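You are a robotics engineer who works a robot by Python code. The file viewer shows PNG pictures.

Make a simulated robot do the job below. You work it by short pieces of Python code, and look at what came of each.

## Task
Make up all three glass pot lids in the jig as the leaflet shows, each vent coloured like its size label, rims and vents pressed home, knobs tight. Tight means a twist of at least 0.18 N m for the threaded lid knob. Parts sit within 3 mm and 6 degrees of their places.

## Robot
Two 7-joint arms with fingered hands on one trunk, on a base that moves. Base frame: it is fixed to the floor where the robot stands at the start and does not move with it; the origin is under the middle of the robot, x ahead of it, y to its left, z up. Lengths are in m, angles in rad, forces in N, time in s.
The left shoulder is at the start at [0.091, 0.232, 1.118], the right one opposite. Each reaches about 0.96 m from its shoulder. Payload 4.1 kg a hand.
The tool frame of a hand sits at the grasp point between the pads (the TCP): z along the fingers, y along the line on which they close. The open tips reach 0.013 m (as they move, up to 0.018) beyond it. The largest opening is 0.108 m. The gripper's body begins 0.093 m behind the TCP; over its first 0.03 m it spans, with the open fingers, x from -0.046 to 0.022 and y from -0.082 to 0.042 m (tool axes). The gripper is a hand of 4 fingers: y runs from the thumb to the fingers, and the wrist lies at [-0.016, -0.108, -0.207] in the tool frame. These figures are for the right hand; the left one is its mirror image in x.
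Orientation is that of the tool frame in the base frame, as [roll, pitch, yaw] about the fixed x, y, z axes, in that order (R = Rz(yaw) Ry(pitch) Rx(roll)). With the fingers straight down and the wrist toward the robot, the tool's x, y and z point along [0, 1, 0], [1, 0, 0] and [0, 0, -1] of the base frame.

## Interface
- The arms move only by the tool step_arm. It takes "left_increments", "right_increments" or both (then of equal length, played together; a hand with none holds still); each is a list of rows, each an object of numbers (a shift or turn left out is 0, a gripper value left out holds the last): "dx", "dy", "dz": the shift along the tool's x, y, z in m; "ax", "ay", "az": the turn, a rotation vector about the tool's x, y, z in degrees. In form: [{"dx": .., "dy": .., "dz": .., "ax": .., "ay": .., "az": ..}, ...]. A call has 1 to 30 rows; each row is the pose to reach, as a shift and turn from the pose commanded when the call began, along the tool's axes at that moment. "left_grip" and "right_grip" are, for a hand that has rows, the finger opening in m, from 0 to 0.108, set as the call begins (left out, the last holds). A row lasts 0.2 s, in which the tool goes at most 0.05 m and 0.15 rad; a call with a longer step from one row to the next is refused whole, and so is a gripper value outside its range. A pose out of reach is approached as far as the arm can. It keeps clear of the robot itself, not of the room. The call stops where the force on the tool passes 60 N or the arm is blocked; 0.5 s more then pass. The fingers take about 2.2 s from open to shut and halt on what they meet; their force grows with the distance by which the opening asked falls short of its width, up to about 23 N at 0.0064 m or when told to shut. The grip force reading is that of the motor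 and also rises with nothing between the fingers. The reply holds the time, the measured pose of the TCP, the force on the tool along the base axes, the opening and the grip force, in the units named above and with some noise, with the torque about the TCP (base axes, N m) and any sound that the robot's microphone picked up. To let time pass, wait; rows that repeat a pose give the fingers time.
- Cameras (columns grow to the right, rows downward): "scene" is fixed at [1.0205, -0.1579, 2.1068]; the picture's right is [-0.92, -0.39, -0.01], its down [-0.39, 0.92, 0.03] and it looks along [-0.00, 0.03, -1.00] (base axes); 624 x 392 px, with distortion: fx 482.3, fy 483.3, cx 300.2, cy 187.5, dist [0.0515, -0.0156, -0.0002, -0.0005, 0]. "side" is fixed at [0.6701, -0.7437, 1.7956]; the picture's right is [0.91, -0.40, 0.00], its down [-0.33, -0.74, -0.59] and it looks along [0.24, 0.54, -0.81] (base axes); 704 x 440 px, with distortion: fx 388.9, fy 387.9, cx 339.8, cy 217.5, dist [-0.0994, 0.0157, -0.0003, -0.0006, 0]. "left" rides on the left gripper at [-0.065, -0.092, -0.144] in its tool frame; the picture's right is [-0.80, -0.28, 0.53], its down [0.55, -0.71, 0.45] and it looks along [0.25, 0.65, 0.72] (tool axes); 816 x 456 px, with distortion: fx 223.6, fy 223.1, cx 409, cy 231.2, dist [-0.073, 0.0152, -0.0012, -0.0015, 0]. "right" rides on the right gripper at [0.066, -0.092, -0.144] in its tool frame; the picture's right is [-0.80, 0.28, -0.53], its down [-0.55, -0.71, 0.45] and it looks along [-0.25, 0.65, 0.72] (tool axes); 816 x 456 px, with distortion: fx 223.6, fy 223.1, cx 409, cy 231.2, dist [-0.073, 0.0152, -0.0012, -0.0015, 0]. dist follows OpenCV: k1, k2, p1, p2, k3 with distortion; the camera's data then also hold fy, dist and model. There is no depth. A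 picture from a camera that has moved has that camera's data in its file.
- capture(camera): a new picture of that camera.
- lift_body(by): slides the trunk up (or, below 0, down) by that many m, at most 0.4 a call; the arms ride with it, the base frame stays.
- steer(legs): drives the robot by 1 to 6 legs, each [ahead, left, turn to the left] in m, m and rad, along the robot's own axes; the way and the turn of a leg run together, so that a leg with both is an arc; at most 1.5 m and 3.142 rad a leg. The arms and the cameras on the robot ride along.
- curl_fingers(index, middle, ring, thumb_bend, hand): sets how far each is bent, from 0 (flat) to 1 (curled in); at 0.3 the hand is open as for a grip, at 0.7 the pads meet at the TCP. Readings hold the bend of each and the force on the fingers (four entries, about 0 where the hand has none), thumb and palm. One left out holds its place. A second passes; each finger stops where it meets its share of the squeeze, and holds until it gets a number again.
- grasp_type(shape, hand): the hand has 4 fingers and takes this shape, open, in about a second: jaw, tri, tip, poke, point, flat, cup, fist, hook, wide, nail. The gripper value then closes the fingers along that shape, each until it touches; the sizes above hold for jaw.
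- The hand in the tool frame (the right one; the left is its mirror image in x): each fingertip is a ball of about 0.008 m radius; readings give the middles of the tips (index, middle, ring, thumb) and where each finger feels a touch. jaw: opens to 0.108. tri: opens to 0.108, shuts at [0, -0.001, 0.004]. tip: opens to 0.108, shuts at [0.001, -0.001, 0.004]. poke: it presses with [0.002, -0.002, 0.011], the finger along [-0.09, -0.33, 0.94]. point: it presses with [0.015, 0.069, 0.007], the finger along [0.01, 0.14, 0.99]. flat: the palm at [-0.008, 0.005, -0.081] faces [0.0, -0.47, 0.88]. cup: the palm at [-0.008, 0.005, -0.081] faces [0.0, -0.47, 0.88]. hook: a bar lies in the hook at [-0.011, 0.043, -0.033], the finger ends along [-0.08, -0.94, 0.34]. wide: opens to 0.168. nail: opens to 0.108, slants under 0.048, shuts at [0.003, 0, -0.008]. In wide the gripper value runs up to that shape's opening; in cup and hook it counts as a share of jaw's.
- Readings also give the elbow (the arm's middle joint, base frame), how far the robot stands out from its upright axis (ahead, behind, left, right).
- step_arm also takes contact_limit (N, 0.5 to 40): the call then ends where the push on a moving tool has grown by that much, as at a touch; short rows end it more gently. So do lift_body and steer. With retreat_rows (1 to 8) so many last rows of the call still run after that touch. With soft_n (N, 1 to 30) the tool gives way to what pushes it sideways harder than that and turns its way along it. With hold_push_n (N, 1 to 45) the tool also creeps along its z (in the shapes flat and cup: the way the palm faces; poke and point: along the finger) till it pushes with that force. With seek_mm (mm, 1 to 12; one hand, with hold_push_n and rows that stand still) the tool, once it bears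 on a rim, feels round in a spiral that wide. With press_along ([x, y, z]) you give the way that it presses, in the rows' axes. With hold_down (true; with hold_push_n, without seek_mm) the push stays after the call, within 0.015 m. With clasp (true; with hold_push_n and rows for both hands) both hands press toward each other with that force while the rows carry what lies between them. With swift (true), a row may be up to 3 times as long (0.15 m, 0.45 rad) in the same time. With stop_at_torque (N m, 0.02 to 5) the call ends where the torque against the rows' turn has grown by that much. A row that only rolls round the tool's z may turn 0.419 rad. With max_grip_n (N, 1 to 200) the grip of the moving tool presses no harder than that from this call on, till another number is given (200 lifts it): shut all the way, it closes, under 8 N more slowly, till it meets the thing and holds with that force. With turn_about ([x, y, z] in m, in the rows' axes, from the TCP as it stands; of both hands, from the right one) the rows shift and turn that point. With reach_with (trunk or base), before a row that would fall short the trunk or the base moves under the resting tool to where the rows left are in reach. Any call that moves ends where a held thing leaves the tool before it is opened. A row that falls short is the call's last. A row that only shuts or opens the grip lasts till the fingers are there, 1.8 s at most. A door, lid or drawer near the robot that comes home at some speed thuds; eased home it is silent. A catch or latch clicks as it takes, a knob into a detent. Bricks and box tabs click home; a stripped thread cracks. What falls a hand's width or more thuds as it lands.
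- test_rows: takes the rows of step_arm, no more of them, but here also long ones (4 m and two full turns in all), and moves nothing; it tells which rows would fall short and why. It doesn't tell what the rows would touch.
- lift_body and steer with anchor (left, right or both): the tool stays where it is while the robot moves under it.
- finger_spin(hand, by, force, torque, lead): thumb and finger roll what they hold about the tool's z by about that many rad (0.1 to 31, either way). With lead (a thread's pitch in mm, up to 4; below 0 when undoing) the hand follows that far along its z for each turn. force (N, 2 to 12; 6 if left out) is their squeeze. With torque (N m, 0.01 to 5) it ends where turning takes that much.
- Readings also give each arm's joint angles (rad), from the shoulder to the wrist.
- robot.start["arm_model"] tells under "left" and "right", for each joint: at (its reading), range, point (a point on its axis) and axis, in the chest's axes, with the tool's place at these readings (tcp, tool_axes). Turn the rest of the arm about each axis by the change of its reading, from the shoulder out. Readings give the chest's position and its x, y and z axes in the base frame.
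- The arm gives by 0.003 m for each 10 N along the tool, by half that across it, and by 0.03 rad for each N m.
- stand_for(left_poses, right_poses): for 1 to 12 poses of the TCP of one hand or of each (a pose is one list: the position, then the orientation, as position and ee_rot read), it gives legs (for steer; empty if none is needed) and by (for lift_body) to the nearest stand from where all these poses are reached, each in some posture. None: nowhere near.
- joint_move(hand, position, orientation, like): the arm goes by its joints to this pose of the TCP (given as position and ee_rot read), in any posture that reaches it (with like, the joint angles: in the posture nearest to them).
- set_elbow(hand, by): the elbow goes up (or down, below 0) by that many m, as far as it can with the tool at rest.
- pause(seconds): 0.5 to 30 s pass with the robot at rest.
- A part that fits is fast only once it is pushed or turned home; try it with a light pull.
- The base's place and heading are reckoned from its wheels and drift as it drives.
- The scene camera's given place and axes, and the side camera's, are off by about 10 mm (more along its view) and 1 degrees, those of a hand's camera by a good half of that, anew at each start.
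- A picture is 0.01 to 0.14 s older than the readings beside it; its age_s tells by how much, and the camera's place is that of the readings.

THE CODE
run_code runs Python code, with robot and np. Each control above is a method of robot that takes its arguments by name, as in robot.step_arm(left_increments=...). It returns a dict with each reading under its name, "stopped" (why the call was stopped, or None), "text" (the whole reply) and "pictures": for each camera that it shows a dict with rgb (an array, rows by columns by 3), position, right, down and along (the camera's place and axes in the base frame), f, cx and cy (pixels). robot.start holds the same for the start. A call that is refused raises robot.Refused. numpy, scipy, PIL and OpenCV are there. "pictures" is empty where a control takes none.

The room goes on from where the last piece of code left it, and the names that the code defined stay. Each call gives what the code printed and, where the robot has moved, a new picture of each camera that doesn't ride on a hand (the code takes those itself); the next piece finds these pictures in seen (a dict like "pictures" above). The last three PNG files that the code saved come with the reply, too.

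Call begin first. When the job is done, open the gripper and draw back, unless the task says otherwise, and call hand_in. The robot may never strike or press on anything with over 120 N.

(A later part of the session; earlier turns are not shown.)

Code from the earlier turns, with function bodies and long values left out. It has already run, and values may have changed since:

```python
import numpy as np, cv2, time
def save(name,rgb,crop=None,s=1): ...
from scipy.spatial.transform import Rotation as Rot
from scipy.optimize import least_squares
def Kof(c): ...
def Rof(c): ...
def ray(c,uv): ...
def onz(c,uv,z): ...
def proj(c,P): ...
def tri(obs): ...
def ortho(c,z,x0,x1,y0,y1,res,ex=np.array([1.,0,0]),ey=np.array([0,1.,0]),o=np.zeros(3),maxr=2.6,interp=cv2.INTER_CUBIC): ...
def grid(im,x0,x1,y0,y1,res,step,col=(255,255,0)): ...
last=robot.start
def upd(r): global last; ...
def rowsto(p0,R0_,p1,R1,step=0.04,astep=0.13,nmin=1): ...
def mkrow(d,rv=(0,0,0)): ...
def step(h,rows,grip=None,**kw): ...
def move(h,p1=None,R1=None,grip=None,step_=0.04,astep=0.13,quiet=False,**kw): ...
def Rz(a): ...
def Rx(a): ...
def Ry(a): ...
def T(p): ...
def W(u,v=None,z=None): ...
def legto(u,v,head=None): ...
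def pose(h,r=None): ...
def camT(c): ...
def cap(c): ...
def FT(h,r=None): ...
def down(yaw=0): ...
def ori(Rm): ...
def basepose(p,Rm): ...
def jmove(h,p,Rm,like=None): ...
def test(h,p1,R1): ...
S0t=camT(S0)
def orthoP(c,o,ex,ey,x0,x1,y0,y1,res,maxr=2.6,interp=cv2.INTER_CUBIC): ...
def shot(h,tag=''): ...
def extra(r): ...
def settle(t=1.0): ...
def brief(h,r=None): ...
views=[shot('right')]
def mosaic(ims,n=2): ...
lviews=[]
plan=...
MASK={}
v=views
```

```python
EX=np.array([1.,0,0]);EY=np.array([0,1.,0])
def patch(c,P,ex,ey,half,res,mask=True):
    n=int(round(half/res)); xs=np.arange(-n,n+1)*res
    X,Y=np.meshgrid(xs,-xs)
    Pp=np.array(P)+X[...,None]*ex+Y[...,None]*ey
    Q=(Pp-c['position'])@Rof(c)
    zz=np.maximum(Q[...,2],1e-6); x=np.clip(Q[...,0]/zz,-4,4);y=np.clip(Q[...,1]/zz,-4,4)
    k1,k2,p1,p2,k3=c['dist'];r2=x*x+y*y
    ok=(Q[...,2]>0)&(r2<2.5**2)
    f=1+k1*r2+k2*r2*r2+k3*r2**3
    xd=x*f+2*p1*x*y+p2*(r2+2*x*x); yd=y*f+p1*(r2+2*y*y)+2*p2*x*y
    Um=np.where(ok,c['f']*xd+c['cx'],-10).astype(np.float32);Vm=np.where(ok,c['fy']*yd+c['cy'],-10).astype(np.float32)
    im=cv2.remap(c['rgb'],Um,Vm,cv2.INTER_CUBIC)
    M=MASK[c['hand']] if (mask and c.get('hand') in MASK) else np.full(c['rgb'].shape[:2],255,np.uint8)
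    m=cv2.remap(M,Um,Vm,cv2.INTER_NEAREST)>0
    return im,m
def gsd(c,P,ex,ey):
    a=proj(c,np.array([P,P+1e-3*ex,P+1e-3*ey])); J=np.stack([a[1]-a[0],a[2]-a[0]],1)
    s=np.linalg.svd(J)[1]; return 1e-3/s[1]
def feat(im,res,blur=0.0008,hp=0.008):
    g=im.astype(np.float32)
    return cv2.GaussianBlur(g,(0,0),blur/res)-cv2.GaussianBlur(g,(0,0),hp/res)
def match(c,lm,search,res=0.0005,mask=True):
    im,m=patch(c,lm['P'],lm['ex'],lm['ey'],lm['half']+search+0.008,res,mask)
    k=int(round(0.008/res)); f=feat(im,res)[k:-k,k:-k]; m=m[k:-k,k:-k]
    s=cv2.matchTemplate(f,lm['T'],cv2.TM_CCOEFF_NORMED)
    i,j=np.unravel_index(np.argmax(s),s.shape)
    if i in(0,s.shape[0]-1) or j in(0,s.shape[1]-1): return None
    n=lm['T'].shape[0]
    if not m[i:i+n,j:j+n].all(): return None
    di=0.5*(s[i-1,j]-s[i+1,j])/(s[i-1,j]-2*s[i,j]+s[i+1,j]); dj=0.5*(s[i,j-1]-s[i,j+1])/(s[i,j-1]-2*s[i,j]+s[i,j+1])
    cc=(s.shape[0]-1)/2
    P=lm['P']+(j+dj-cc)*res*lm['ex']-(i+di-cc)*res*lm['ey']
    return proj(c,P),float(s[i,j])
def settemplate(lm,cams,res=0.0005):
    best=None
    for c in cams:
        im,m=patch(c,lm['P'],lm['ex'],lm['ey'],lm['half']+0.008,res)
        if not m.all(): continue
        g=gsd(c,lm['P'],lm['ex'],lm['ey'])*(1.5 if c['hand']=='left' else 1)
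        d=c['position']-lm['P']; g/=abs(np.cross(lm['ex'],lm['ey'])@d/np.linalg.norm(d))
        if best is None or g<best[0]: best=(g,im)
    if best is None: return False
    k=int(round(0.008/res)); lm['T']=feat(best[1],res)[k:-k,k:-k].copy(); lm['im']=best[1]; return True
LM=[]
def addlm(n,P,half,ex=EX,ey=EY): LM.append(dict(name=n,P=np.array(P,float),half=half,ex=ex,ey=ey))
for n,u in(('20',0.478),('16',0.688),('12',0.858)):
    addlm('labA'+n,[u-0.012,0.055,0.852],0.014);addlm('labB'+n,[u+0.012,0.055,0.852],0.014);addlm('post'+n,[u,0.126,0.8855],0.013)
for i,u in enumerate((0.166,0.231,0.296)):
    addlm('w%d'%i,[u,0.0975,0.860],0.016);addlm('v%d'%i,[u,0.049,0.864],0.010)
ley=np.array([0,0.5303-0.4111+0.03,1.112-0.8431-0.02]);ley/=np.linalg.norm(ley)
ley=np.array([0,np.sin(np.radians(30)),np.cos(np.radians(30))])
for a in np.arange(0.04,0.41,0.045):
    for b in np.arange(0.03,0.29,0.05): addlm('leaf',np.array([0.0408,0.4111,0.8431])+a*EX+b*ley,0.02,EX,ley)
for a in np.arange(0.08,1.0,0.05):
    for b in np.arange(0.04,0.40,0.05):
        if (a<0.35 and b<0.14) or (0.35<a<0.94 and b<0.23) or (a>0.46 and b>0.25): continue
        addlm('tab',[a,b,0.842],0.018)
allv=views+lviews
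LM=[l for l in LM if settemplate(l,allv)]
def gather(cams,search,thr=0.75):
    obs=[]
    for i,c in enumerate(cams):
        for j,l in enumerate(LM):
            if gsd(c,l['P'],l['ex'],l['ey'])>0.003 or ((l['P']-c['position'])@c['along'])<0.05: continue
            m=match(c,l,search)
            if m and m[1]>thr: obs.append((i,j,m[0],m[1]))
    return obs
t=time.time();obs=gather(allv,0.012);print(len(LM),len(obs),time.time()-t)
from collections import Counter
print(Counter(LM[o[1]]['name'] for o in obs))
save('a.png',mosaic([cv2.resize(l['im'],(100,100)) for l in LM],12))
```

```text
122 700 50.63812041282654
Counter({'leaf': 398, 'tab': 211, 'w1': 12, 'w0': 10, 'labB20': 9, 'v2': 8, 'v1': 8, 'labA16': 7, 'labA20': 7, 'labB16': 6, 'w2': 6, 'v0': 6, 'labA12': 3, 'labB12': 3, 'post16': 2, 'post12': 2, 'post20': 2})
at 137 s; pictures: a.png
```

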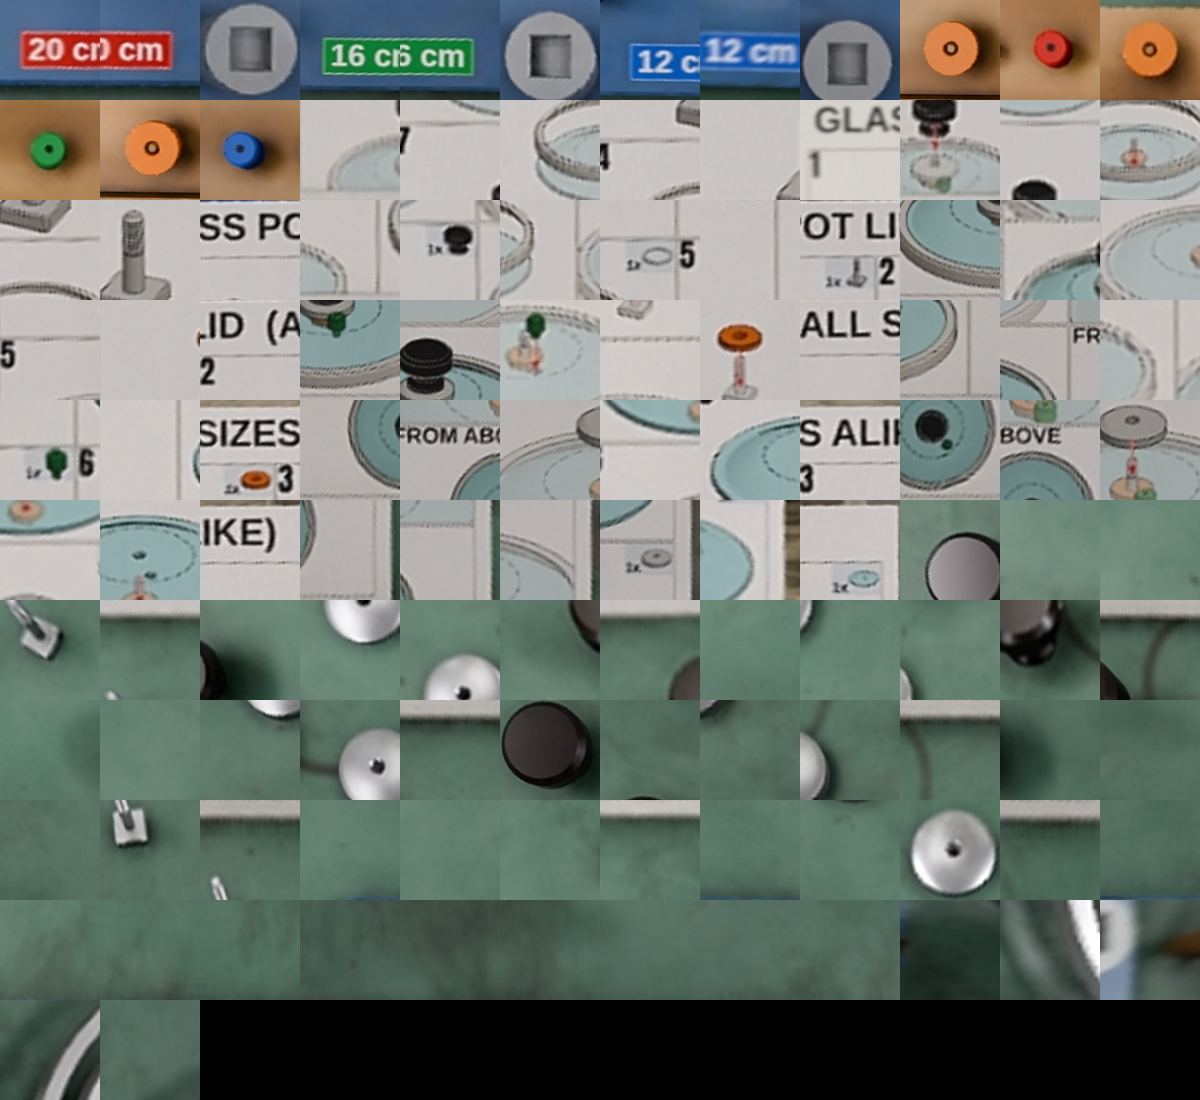

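```python
from scipy.sparse import lil_matrix
NOM={}
for h,vs in(('right',views),('left',lviews)):
    NOM[h]=(np.mean([c['tR'].T@(c['position']-c['tp']) for c in vs],0),Rot.from_matrix([c['tR'].T@Rof(c) for c in vs]).mean().as_matrix())
for c in allv: c['p_rep']=c['position'].copy(); c['R_rep']=Rof(c)
def basecam(c,variant):
    if variant=='A': return c['p_rep'],c['R_rep']
    t,Rm=NOM[c['hand']]; return c['tp']+c['tR']@t,c['tR']@Rm
def dist_proj(Q,c):
    x=Q[:,0]/Q[:,2];y=Q[:,1]/Q[:,2];k1,k2,p1,p2,k3=c['dist'];r2=x*x+y*y;f=1+k1*r2+k2*r2*r2
    return np.stack([c['f']*(x*f+2*p1*x*y+p2*(r2+2*x*x))+c['cx'],c['fy']*(y*f+p1*(r2+2*y*y)+2*p2*x*y)+c['cy']],1)
def BA(cams,obs,variant,sp=0.001,sr=0.002,nfev=30):
    cnt=Counter(o[1] for o in obs); obs=[o for o in obs if cnt[o[1]]>=3]
    ids=sorted(set(o[1] for o in obs)); idx={j:k for k,j in enumerate(ids)}
    nc=len(cams); ci=np.array([o[0] for o in obs]); li=np.array([idx[o[1]] for o in obs]); uv=np.array([o[2] for o in obs])
    hi=np.array([0 if c['hand']=='right' else 1 for c in cams])
    bp=np.array([basecam(c,variant)[0] for c in cams]);bR=np.array([basecam(c,variant)[1] for c in cams])
    P0=np.array([LM[j]['P'] for j in ids])
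    def poses(x):
        he=x[:12].reshape(2,6)[hi]; dv=x[12:12+6*nc].reshape(nc,6)
        Rm=Rot.from_rotvec(dv[:,3:]).as_matrix()@bR@Rot.from_rotvec(he[:,3:]).as_matrix()
        p=bp+np.einsum('nij,nj->ni',bR,he[:,:3])+dv[:,:3]
        return p,Rm
    def f(x):
        p,Rm=poses(x); P=P0+x[12+6*nc:].reshape(-1,3)
        Q=np.einsum('nji,nj->ni',Rm[ci],P[li]-p[ci])
        e=(dist_proj(Q,cams[0])-uv)/0.25
        n=np.linalg.norm(e,axis=1,keepdims=True); e=e*np.sqrt(4*np.log1p(n**2/4))/np.maximum(n,1e-9)
        dv=x[12:12+6*nc].reshape(nc,6)/np.array([sp]*3+[sr]*3)
        return np.r_[e.ravel(),dv.ravel(),x[12+6*nc:]/0.03]
    n=12+6*nc+3*len(ids)
    x=np.zeros(n)
    Sp=lil_matrix((2*len(obs)+6*nc+3*len(ids),n),dtype=int)
    for k in range(len(obs)):
        Sp[2*k:2*k+2,6*hi[ci[k]]:6*hi[ci[k]]+6]=1;Sp[2*k:2*k+2,12+6*ci[k]:18+6*ci[k]]=1;Sp[2*k:2*k+2,12+6*nc+3*li[k]:15+6*nc+3*li[k]]=1
    for k in range(n-12): Sp[2*len(obs)+k,12+k]=1
    from scipy.optimize._numdiff import approx_derivative,group_columns
    Sp=Sp.tocsr();g=group_columns(Sp)
    s=least_squares(f,x,jac=lambda x:approx_derivative(f,x,method='2-point',abs_step=1e-7,sparsity=(Sp,g)).toarray(),x_scale=1e-3,max_nfev=nfev)
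    x=s.x;p,Rm=poses(x);P=P0+x[12+6*nc:].reshape(-1,3)
    Q=np.einsum('nji,nj->ni',Rm[ci],P[li]-p[ci]); e=np.linalg.norm(dist_proj(Q,cams[0])-uv,axis=1)
    dv=x[12:12+6*nc].reshape(nc,6)
    cov=np.sqrt(np.diag(np.linalg.inv(s.jac.T@s.jac)))[:12]
    print(variant,'cost',round(s.cost,1),'med px',np.median(e),'dv rms',dv.std(0)*1000);print(x[:12].reshape(2,6)*1000);print(cov.reshape(2,6)*1000)
    return dict(he=x[:12].reshape(2,6),p=p,R=Rm,P=dict(zip(ids,P)),e=e,obs=obs,dv=dv)
t=time.time()
sA=BA(allv,obs,'A');print(time.time()-t)
sB=BA(allv,obs,'B')
for j,P in sA['P'].items():
    if LM[j]['name'] not in('leaf','tab'): print(LM[j]['name'],P,sB['P'][j])
```

```text
A cost 341.6 med px 0.10203919312118935 dv rms [0.5318 0.4733 0.5027 0.9787 0.5683 1.2624]
[[  4.8461  -2.4889   3.1566   6.9743  -3.1032   8.3315]
 [  3.6404   1.306   -0.2552 -12.3947 -13.5744  -0.4605]]
[[0.9297 0.8929 1.0535 1.4573 1.2994 1.192 ]
 [0.9763 0.8918 1.0694 1.3881 1.4962 1.2941]]
4.561415910720825
B cost 340.6 med px 0.09934088175986729 dv rms [0.4013 0.5632 0.5362 0.9221 0.4712 1.1781]
[[  5.5196  -3.1524   3.4723   6.1491  -3.771    8.3899]
 [  2.9731   0.485   -0.0167 -12.9556 -12.7103  -0.0996]]
[[0.9301 0.8937 1.053  1.457  1.2997 1.192 ]
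 [0.977  0.8923 1.0688 1.3882 1.4959 1.294 ]]
labA20 [0.4689 0.0617 0.8593] [0.469  0.0623 0.8596]
labB20 [0.4925 0.0616 0.8594] [0.4926 0.0623 0.8597]
labA16 [0.6782 0.062  0.859 ] [0.6783 0.0627 0.8596]
labB16 [0.7018 0.0621 0.8591] [0.7019 0.0627 0.8596]
labA12 [0.8453 0.063  0.8588] [0.8454 0.0636 0.8591]
labB12 [0.8588 0.0583 0.8588] [0.859  0.0589 0.859 ]
w0 [0.1649 0.1043 0.8648] [0.1649 0.105  0.865 ]
v0 [0.1642 0.057  0.8659] [0.1641 0.0576 0.8661]
w1 [0.2294 0.1041 0.8644] [0.2294 0.1048 0.8647]
v1 [0.229  0.057  0.8645] [0.229  0.0576 0.8648]
w2 [0.2922 0.1026 0.8644] [0.2922 0.1033 0.8647]
v2 [0.2956 0.0558 0.8653] [0.2957 0.0565 0.8656]
at 137 s; pictures: none, as the robot has not moved
```

```python
HE={'right':(sA['he'][0]+sB['he'][0])/2,'left':(sA['he'][1]+sB['he'][1])/2}
def setpose(c,p,Rm):
    c['position']=np.array(p); c['right'],c['down'],c['along']=Rm[:,0].copy(),Rm[:,1].copy(),Rm[:,2].copy()
CAM={h:(NOM[h][0]+NOM[h][1]@HE[h][:3],NOM[h][1]@Rot.from_rotvec(HE[h][3:]).as_matrix()) for h in HE}
print(CAM)
def correct(c):
    pa,Ra=basecam(c,'A');pb,Rb=basecam(c,'B');p=(pa+pb)/2;Rm=Rot.from_matrix([Ra,Rb]).mean().as_matrix();he=HE[c['hand']]
    setpose(c,p+Rm@he[:3],Rm@Rot.from_rotvec(he[3:]).as_matrix())
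def toolof(c):
    t,Rm=CAM[c['hand']]; Rt=Rof(c)@Rm.T; return c['position']-Rt@t,Rt
def shot(h,tag=''):
    r=robot.capture(camera=h); c=camT(r['pictures'][h]); c['hand']=h; c['tag']=tag
    if h in('left','right'):
        c['tp'],c['tR']=pose(h); c['p_rep']=c['position'].copy(); c['R_rep']=Rof(c); correct(c); c['tips']=np.array(last[h+'_fingertips'])
    return c
for i,c in enumerate(allv): setpose(c,(sA['p'][i]+sB['p'][i])/2,Rot.from_matrix([sA['R'][i],sB['R'][i]]).mean().as_matrix())
def look(c,P,half=0.03,n=400,ticks=True,up=np.array([0,0,1.]),marks=None):
    """virtual upright view centred on P; half = half width in m at P"""
    P=np.array(P,float); d=P-c['position']; d/=np.linalg.norm(d)
    ex=np.cross(d,up); ex/=np.linalg.norm(ex); ey=np.cross(ex,d)
    res=2*half/n
    im,m=patch(c,P,ex,ey,half,res); im=im[:n,:n].copy()
    if marks is not None:
        for Q in np.array(marks,float).reshape(-1,3):
            r_=Q-c['position']; r_=r_*((P-c['position'])@d)/(r_@d)+c['position']-P
            cv2.circle(im,(int(round(n/2+r_@ex/res)),int(round(n/2-r_@ey/res))),1,(255,0,255),-1)
    if ticks:
        st=0.005 if half<0.04 else 0.01
        for k in np.arange(-np.floor(half/st),np.floor(half/st)+1):
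            q=int(round(n/2+k*st/res)); l=14 if k==0 else 6
            cv2.line(im,(q,0),(q,l),(255,255,0),1);cv2.line(im,(0,q),(l,q),(255,255,0),1);cv2.line(im,(q,n-1),(q,n-1-l),(255,255,0),1);cv2.line(im,(n-1,q),(n-1-l,q),(255,255,0),1)
        cv2.putText(im,'el %.0f az %.0f d %.2f'%(np.degrees(np.arcsin(-d[2])),np.degrees(np.arctan2(d[1],d[0])),np.linalg.norm(P-c['position'])),(18,n-12),0,0.45,(255,255,0),1)
    return im
def top(c,P,half=0.03,n=400,marks=None):
    res=2*half/n
    im,m=patch(c,np.array(P,float),EX,EY,half,res); im=im[:n,:n].copy()
    st=0.005 if half<0.04 else 0.01
    for k in np.arange(-np.floor(half/st),np.floor(half/st)+1):
        q=int(round(n/2+k*st/res)); l=14 if k==0 else 6
        cv2.line(im,(q,0),(q,l),(255,255,0),1);cv2.line(im,(0,q),(l,q),(255,255,0),1);cv2.line(im,(q,n-1),(q,n-1-l),(255,255,0),1);cv2.line(im,(n-1,q),(n-1-l,q),(255,255,0),1)
    cv2.drawMarker(im,(n//2,n//2),(255,0,255),cv2.MARKER_CROSS,9,1)
    if marks is not None:
        for Q in np.array(marks,float).reshape(-1,3):
            r_=Q-c['position']; r_=r_*(P[2]-c['position'][2])/r_[2]+c['position']-P
            cv2.circle(im,(int(round(n/2+r_[0]/res)),int(round(n/2-r_[1]/res))),1,(255,0,255),-1)
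    return im
def visible(c,P,r=0.01):
    if (np.array(P)-c['position'])@c['along']<0.03: return False
    return patch(c,np.array(P,float),EX,EY,r,r/4)[1].all()
def bestviews(P,cams,k=4,r=0.012):
    P=np.array(P,float)
    l=[(gsd(c,P,EX,EY)*(1.6 if c['hand']=='left' else 1),i) for i,c in enumerate(cams) if visible(c,P,r)]
    return [cams[i] for _,i in sorted(l)[:k]]
tabz=[P[2] for j,P in sA['P'].items() if LM[j]['name']=='tab'];print(np.sort(tabz))
ims=[]
for P in ([0.47,0.132,0.885],[0.229,0.104,0.86],[0.229,0.057,0.864],[0.075,0.05,0.86]):
    for c in bestviews(P,allv,4): ims.append(look(c,P,0.03))
    while len(ims)%4: ims.append(ims[0]*0)
save('a.png',mosaic(ims,4))
```

```text
{'right': (array([ 0.0626, -0.0868, -0.146 ]), array([[-0.8032, -0.5441, -0.2425],
       [ 0.2794, -0.7036,  0.6534],
       [-0.5261,  0.457 ,  0.7172]])), 'left': (array([-0.0685, -0.0933, -0.1423]), array([[-0.7947,  0.5455,  0.2663],
       [-0.2743, -0.7141,  0.6441],
       [ 0.5415,  0.4388,  0.7171]]))}
[0.8479 0.848  0.8483 0.8485 0.8487 0.8487 0.8487 0.8487 0.8488 0.8489 0.8489 0.849  0.849  0.849  0.8493 0.8495 0.8496 0.8496 0.8496 0.85   0.8502 0.8503
 0.8514 0.8524 0.8527 0.8531 0.8533 0.8538 0.8546 0.8553 0.8663]
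at 137 s; pictures: a.png
```

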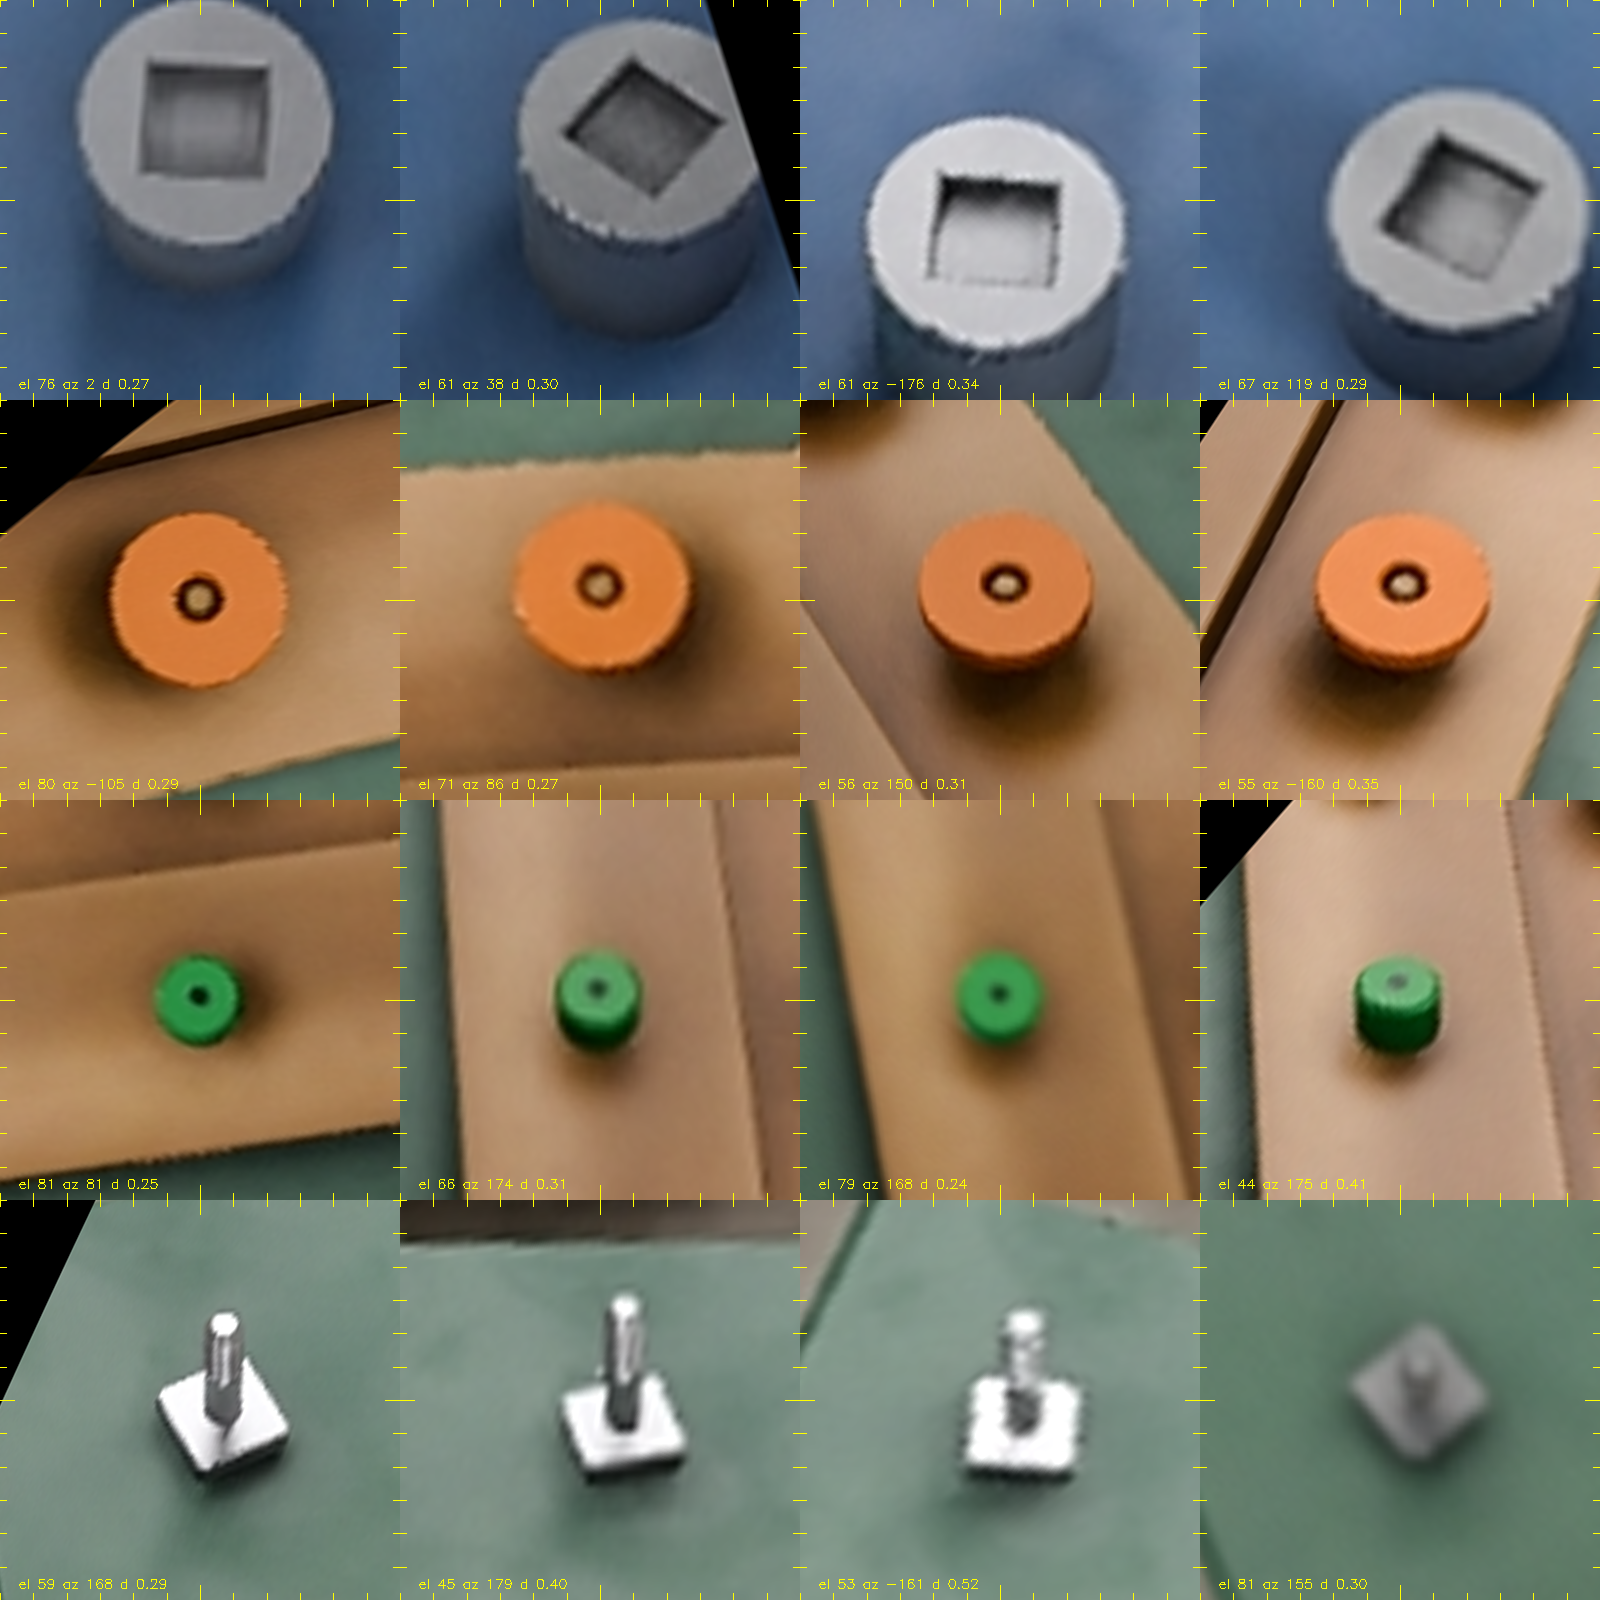

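```python
from scipy.ndimage import map_coordinates, gaussian_filter1d
def sample(c,uv):
    sh=uv.shape[:-1]; uv=uv.reshape(-1,2).astype(np.float32)
    n=len(uv); pad=(-n)%1000; uv=np.r_[uv,np.zeros((pad,2),np.float32)].reshape(-1,1000,2)
    if 'f32' not in c: c['f32']=c['rgb'].astype(np.float32)
    g=cv2.remap(c['f32'],uv[...,0].copy(),uv[...,1].copy(),cv2.INTER_CUBIC).reshape(-1,3)[:n]
    M=c.get('mask',MASK.get(c.get('hand')))
    if M is None: M=np.full(c['rgb'].shape[:2],255,np.uint8)
    m=cv2.remap(M,uv[...,0].copy(),uv[...,1].copy(),cv2.INTER_NEAREST).ravel()[:n]>0
    return g.reshape(*sh,3),m.reshape(sh)
def fproj(c,P):
    P=np.array(P,float);sh=P.shape[:-1];Q=(P.reshape(-1,3)-c['position'])@Rof(c)
    bad=(Q[:,2]<0.01)|(np.hypot(Q[:,0],Q[:,1])>2.5*Q[:,2]); Q[bad]=[0,0,1]
    uv=dist_proj(Q,c); uv[bad]=-100
    return uv.reshape(*sh,2)
def edgepts(c,C,r,w,side='far',n=72,ming=8,ex=EX,ey=EY,sign=0):
    a=np.linspace(0,2*np.pi,n,endpoint=False); dirs=np.cos(a)[:,None]*ex+np.sin(a)[:,None]*ey
    s=np.linspace(-w,w,41)
    P=np.array(C)+dirs[:,None,:]*(r+s)[None,:,None]
    uv=fproj(c,P); g,m=sample(c,uv)
    dg=gaussian_filter1d(g,1.0,axis=1,order=1); d=np.linalg.norm(dg,axis=2)
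    if sign: d=d*(np.sign(dg.sum(2))==sign)
    pxs=np.linalg.norm(uv[:,21]-uv[:,20],axis=1)+1e-9
    k=np.argmax(d[:,2:-2],1)+2; i=np.arange(n)
    den=d[i,k-1]-2*d[i,k]+d[i,k+1]; dk=np.clip(0.5*(d[i,k-1]-d[i,k+1])/np.where(np.abs(den)<1e-9,-1,den),-1,1)
    ok=m.all(1)&(d[i,k]/pxs>ming)&(k>2)&(k<38)
    vd=np.array(C)+dirs*r-c['position']; vd/=np.linalg.norm(vd,axis=1)[:,None]; f=(dirs*vd).sum(1)
    if side=='far': ok&=f>-0.05
    if side=='near': ok&=f<0.05
    Pe=np.array(C)+dirs*(r+s[k]+dk*(s[1]-s[0]))[:,None]
    return Pe[ok]
def fitcircle(cams,C,r,w=0.003,side='far',fixz=False,fixr=False,iters=3,ming=8,sign=0,name='',n=72,tilt=False,quiet=False):
    C=np.array(C,float); tl=np.zeros(2)
    def axes(tl):
        Rm=Rot.from_rotvec([tl[0],tl[1],0]).as_matrix(); return Rm[:,0],Rm[:,1],Rm[:,2]
    for it in range(iters):
        o=[];d=[];wt=[]; ex,ey,ez=axes(tl)
        for c in cams:
            Pe=edgepts(c,C,r,w if it==0 else max(w/2**it,min(w,0.0015)),side,ming=ming,sign=sign,n=n,ex=ex,ey=ey)
            if len(Pe)<5: continue
            o.append(np.tile(c['position'],(len(Pe),1)));d.append(Pe-c['position']);wt.append(np.full(len(Pe),min(1,0.001/gsd(c,C,EX,EY))))
        if not o: print(name,'no edges'); return None
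        nv=len(o);o=np.vstack(o);d=np.vstack(d);wt=np.concatenate(wt);C0=C.copy();r0=r
        def f(x):
            ez=axes(x[4:6])[2]
            t=((x[:3]-o)@ez)/(d@ez); P=o+d*t[:,None]
            return np.r_[wt*(np.linalg.norm(P-x[:3],axis=1)-x[3]),(x[2]-C0[2])*(1e3 if fixz else 0.01),(x[3]-r0)*(1e3 if fixr else 0.01),x[4:6]*(1e-3 if tilt else 1e2)]
        s=least_squares(f,np.r_[C,r,tl],loss='cauchy',f_scale=0.0003,x_scale=1e-3); C=s.x[:3];r=s.x[3];tl=s.x[4:6]
    if not quiet: print(name,C,'r %.4f'%r,'views',nv,'n',len(o),'med %.2f mm'%(1e3*np.median(np.abs(s.fun[:-4]))),'tilt',np.degrees(tl).round(2) if tilt else '')
    return (C,r,tl) if tilt else (C,r)
G={}
for n,u in(('20',0.478),('16',0.688),('12',0.858)):
    P=[u,0.133,0.892]; G['post'+n]=fitcircle(bestviews(P,allv,10,0.02),P,0.019,0.005,name='post'+n,iters=4)
for i,u in enumerate((0.165,0.229,0.294)):
    P=[u,0.104,0.865];G['w%d'%i]=fitcircle(bestviews(P,allv,10,0.015),P,0.013,0.003,name='w%d'%i)
    P=[u,0.057,0.866];G['v%d'%i]=fitcircle(bestviews(P,allv,10,0.01),P,0.0065,0.003,name='v%d'%i)
for n,px in dict(c0=(473,243),c1=(428,268),c2=(360,271),k0=(490,209),k1=(413,214),k2=(464,277),s0=(500,158),s1=(498,275),s2=(400,277),g20=(284,287),g16=(200,287),g12=(132,287),rim=(106,196),p20=(339,192),p12=(187,192)).items(): print(n,onz(S0t,px,0.87))
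```

```text
post20 [0.4799 0.1319 0.8946] r 0.0186 views 10 n 421 med 0.21 mm tilt 
post16 [0.69   0.1296 0.8903] r 0.0187 views 7 n 306 med 0.18 mm tilt 
post12 [0.8599 0.1278 0.8858] r 0.0187 views 6 n 296 med 0.16 mm tilt 
w0 [0.1654 0.1054 0.8649] r 0.0129 views 10 n 428 med 0.20 mm tilt 
v0 [0.1647 0.0576 0.8678] r 0.0062 views 7 n 292 med 0.20 mm tilt 
w1 [0.2293 0.1046 0.8648] r 0.0128 views 10 n 423 med 0.22 mm tilt 
v1 [0.2286 0.0568 0.8671] r 0.0063 views 10 n 412 med 0.27 mm tilt 
w2 [0.2933 0.1039 0.8645] r 0.0129 views 10 n 418 med 0.22 mm tilt 
v2 [0.2928 0.0561 0.8669] r 0.0064 views 10 n 439 med 0.20 mm tilt 
c0 [0.1138 0.2566 0.87  ]
c1 [0.2272 0.3211 0.87  ]
c2 [0.4008 0.3296 0.87  ]
k0 [0.0719 0.1699 0.87  ]
k1 [0.2659 0.183  0.87  ]
k2 [0.136  0.3436 0.87  ]
s0 [0.0484 0.0408 0.87  ]
s1 [0.0506 0.3378 0.87  ]
s2 [0.2984 0.3446 0.87  ]
g20 [0.5962 0.3712 0.87  ]
g16 [0.8123 0.3711 0.87  ]
g12 [0.9861 0.3705 0.87  ]
rim [1.0504 0.1372 0.87  ]
p20 [0.455  0.1269 0.87  ]
p12 [0.8446 0.127  0.87  ]
at 137 s; pictures: none, as the robot has not moved
```

```python
for n,P in dict(c0=[0.138,0.268,0.853],c1=[0.251,0.330,0.853],c2=[0.422,0.336,0.853]).items(): G[n]=fitcircle(bestviews(P,allv,10,0.024),P,0.021,0.006,name=n,iters=4,sign=-1)
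for n,P in dict(k0=[0.099,0.180,0.88],k1=[0.291,0.190,0.88],k2=[0.163,0.352,0.88]).items(): G[n]=fitcircle(bestviews(P,allv,10,0.024),P,0.021,0.006,name=n,iters=4,sign=1)
for n,P,r_ in (('g20',[0.618,0.365,0.89],0.097),('g16',[0.83,0.362,0.89],0.077),('g12',[1.0,0.36,0.89],0.057)): G[n]=fitcircle(bestviews(P,allv,10,0.02),P,r_,0.012,name=n,iters=5,ming=4,n=144)
ims=[]
for n in ('c0','k0','k1'):
    for c in bestviews(G[n][0],allv,12,0.02)[::3]: ims.append(look(c,G[n][0],0.035))
    while len(ims)%4: ims.append(ims[0]*0)
save('a.png',mosaic(ims,4))
ims=[]
for n in ('g20','g16','g12'):
    for c in bestviews(G[n][0],allv,3,0.03): ims.append(look(c,G[n][0],0.11,n=520))
    while len(ims)%3: ims.append(ims[0]*0)
save('b.png',mosaic(ims,3))
```

```text
c0 [0.1403 0.2689 0.8543] r 0.0206 views 10 n 387 med 0.18 mm tilt 
c1 [0.2534 0.33   0.8544] r 0.0208 views 10 n 391 med 0.14 mm tilt 
c2 [0.4273 0.3377 0.8543] r 0.0208 views 10 n 392 med 0.14 mm tilt 
k0 [0.1038 0.1809 0.8769] r 0.0197 views 10 n 379 med 0.19 mm tilt 
k1 [0.2929 0.1922 0.8761] r 0.0198 views 10 n 437 med 0.16 mm tilt 
k2 [0.1568 0.3489 0.8743] r 0.0321 views 9 n 133 med 0.21 mm tilt 
g20 [0.6221 0.3702 0.8785] r 0.0992 views 10 n 619 med 0.18 mm tilt 
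g16 [0.8322 0.3681 0.8785] r 0.0791 views 9 n 638 med 0.16 mm tilt 
g12 [0.9806 0.3501 0.8959] r 0.0551 views 6 n 215 med 0.15 mm tilt
at 137 s; pictures: a.png, b.png
```

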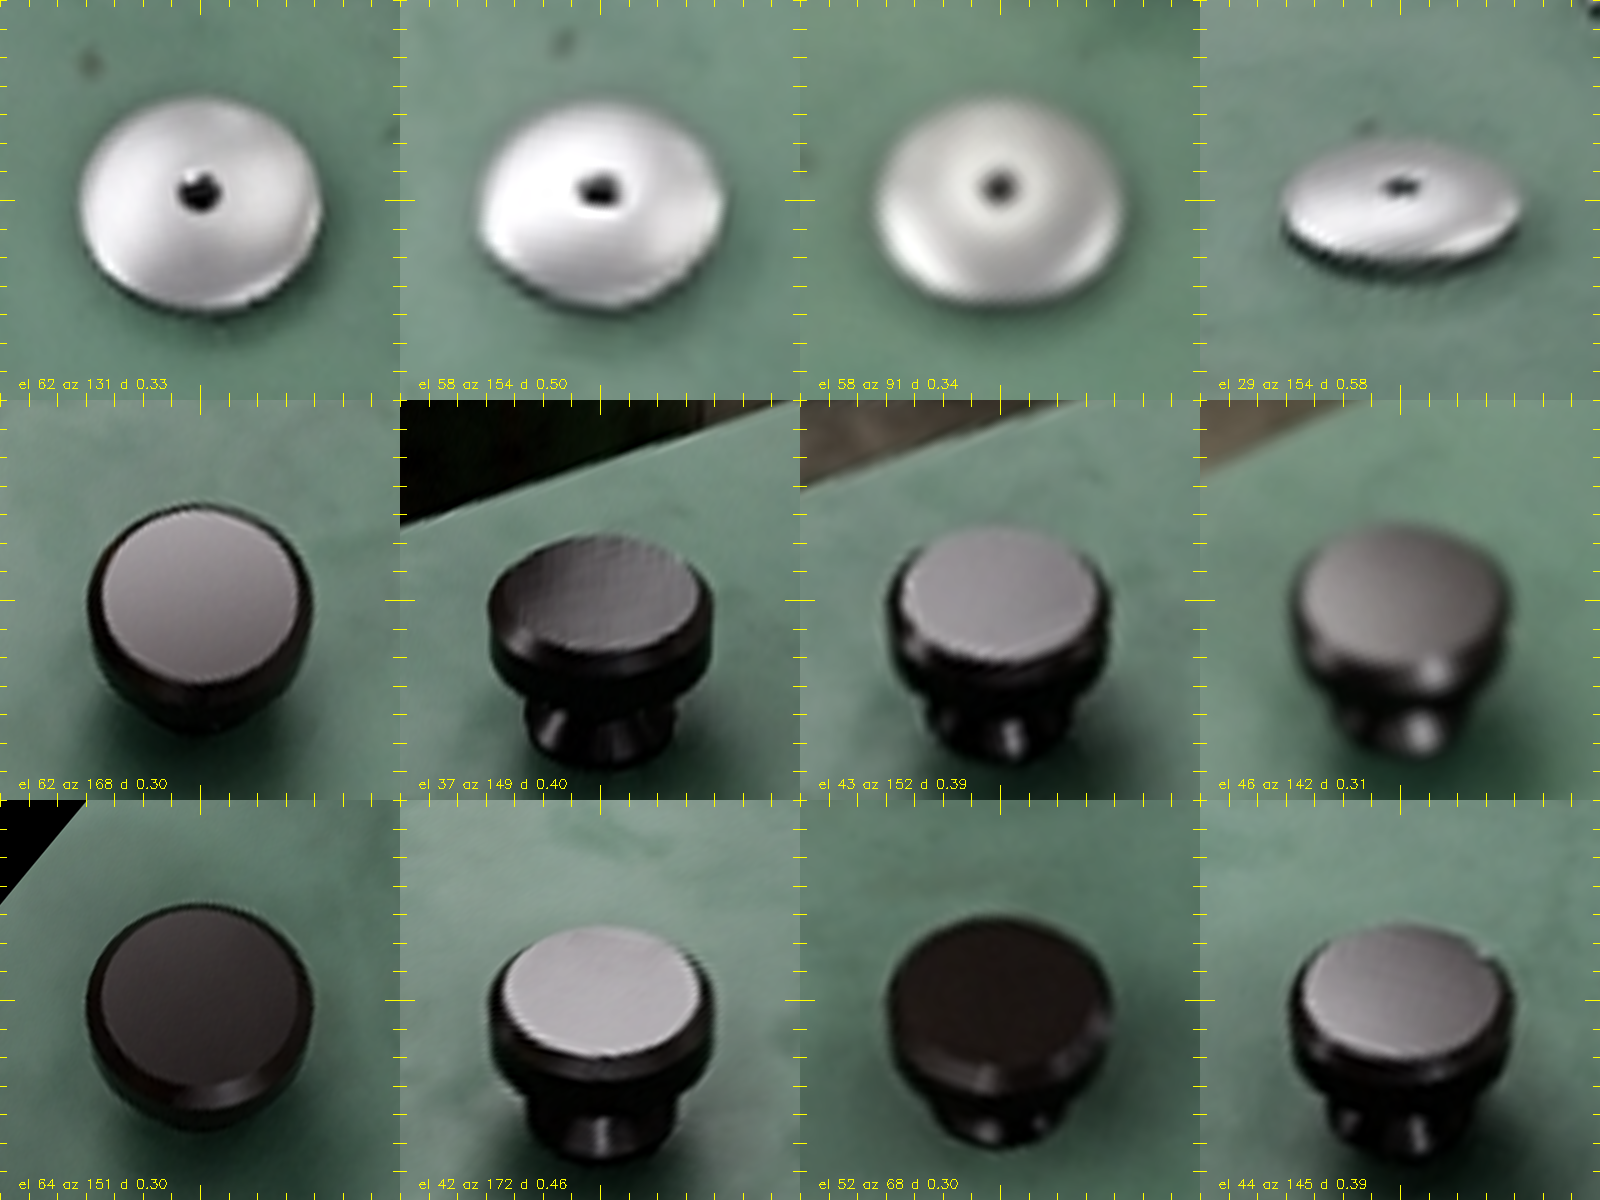

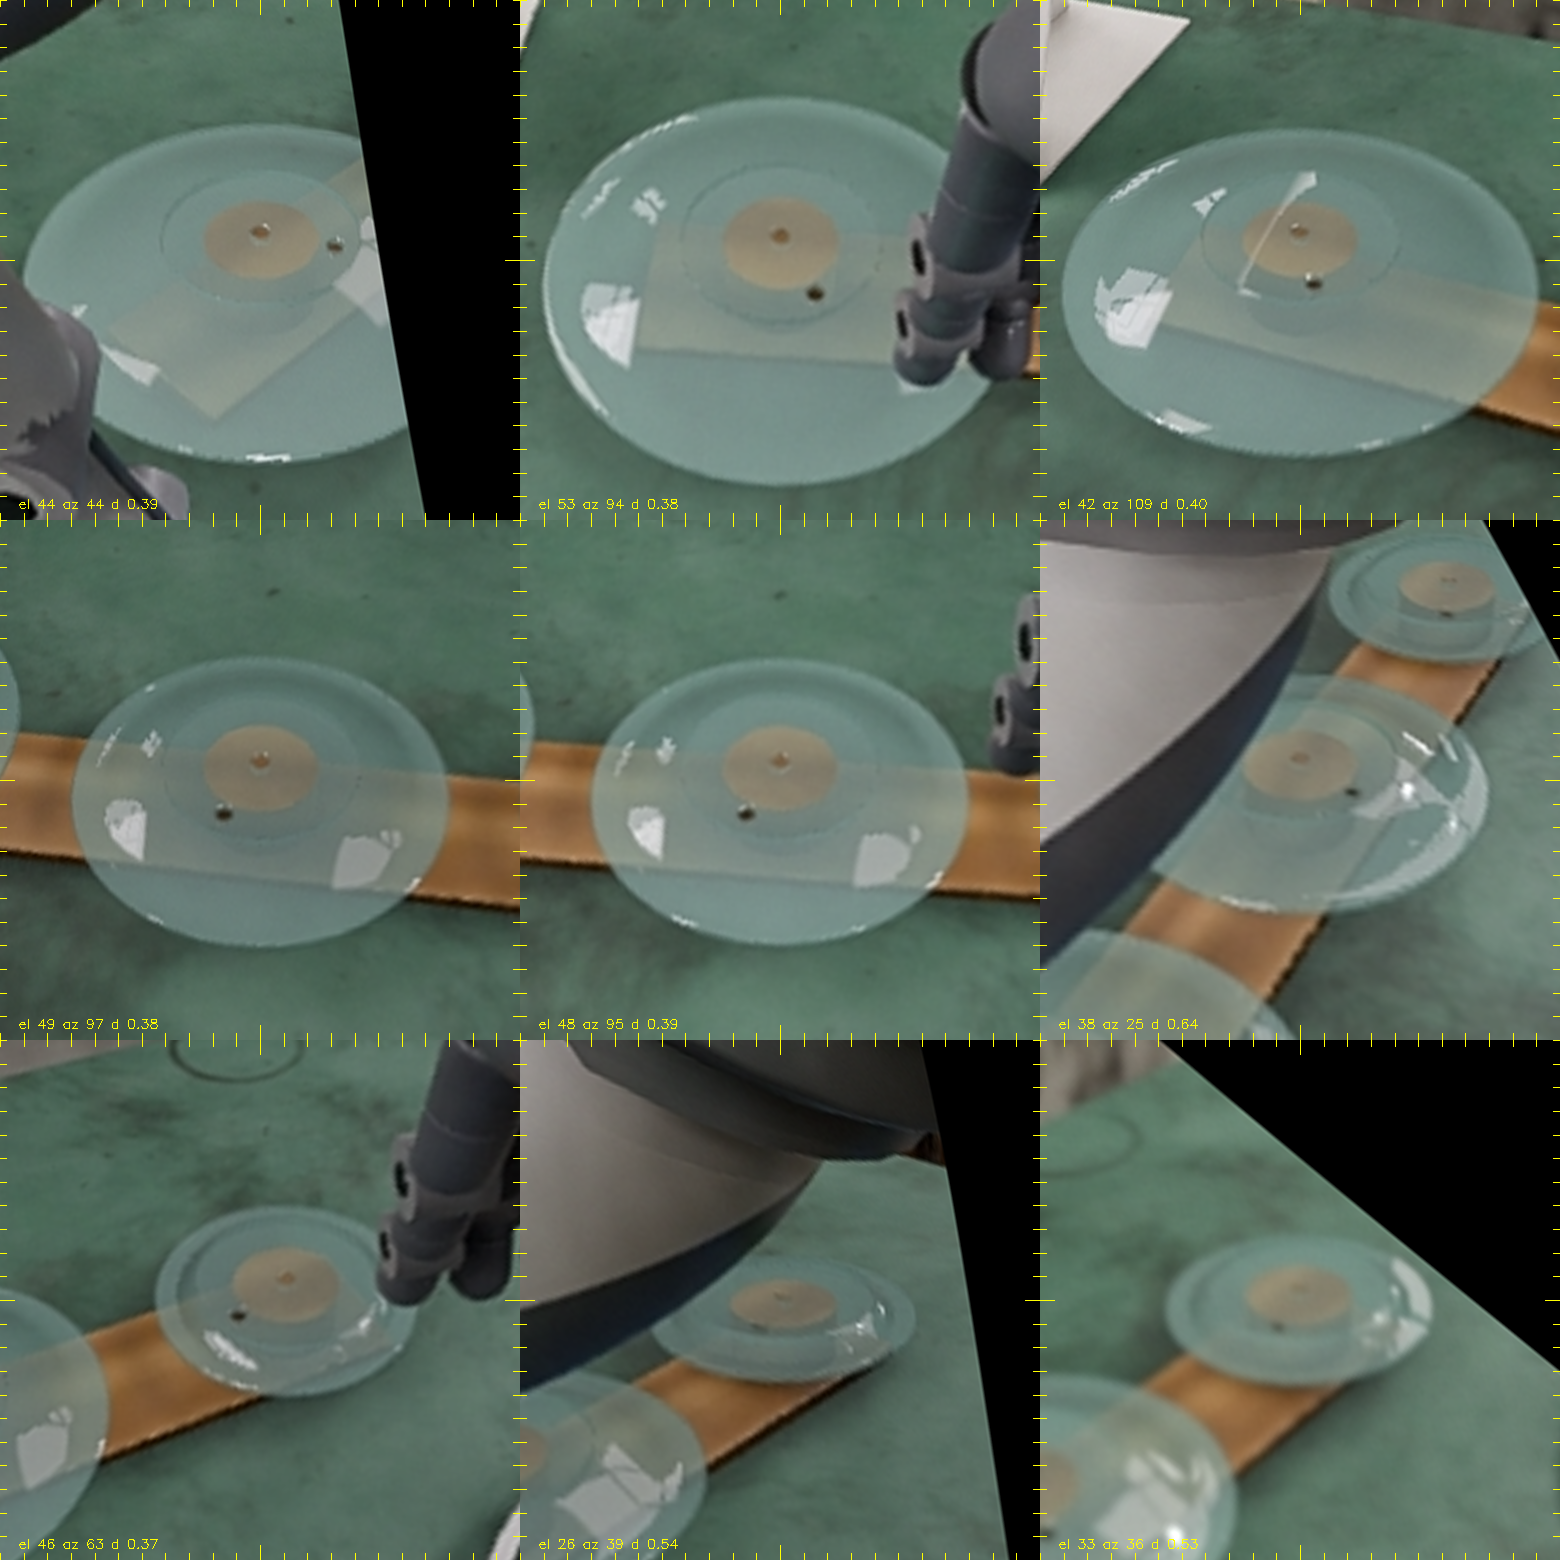

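```python
def ttilt(t,yaw=0): return Rz(yaw)@Rx(t)@down(0)   # fingers tilted forward by t deg
print(ttilt(45)[:,2])
more=[]
for p,Rm in [([1.0,0.1,1.0],down(-25)),([1.08,0.16,0.98],down(-30)),([1.02,0.02,0.99],ttilt(40,-45))]:
    print(test('right',p,Rm)[:200])
    move('right',p,Rm); settle(1.0); more.append(shot('right')); print(last['right_joint angles'],T(last['right_elbow']))
save('a.png',mosaic([c['rgb'] for c in more]))
save('b.png',mosaic([look(c,[1.075,0.135,0.88],0.12,n=700) for c in more],2))
```

```text
[ 0.      0.7071 -0.7071]
every row is in reach
right fingertips at the last pose, as now bent (base frame): [[1.424, 0.095, 0.995], [1.443, 0.095, 0.995], [1.461, 0.095, 0.999], [1.435, -0.028, 0.997]]
right t 138.3 p [0.9978 0.0934 0.9981] ori [  0.03  -0.29 -24.86] F [ 0.1 -0.2 -0.5] T [ 0.02  0.   -0.02] w 0.1075 gf 0.1 stop None right joints allow a turn about the tool's z of: [5.76, -0.175]
[1.178, 2.005, -1.382, 1.855, -1.705, 0.796, -2.407] [ 1.0165 -0.3219  1.303 ]
every row is in reach
right fingertips at the last pose, as now bent (base frame): [[1.481, 0.187, 0.976], [1.5, 0.186, 0.976], [1.518, 0.183, 0.98], [1.482, 0.064, 0.977]]
right t 140.9 p [1.0798 0.1597 0.9801] ori [  0.15  -0.17 -30.14] F [ 0.1 -0.4 -0.3] T [ 0.02 -0.01 -0.01] w 0.1076 gf 0.1 stop None right joints allow a turn about the tool's z of: [2.618, -0.175]
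[1.131, 1.833, -1.391, 1.48, -1.595, 0.754, -2.581] [ 1.0252 -0.2647  1.2769]
every row is in reach
right fingertips at the last pose, as now bent (base frame): [[1.492, 0.023, 1.026], [1.51, 0.016, 1.026], [1.526, 0.007, 1.029], [1.471, -0.071, 0.949]]
right t 147.0 p [1.0211 0.023  0.9903] ori [ 39.8    0.52 -44.92] F [0.6 0.2 0. ] T [-0.    0.08 -0.01] w 0.1076 gf 0.1 stop None right joints allow a turn about the tool's z of: [0.0, -0.873]
[-0.112, 0.393, 0.949, 2.431, -2.843, 1.29, -2.951] [ 0.8305 -0.3538  0.8236]
at 148 s; pictures: scene, side, a.png, b.png
```

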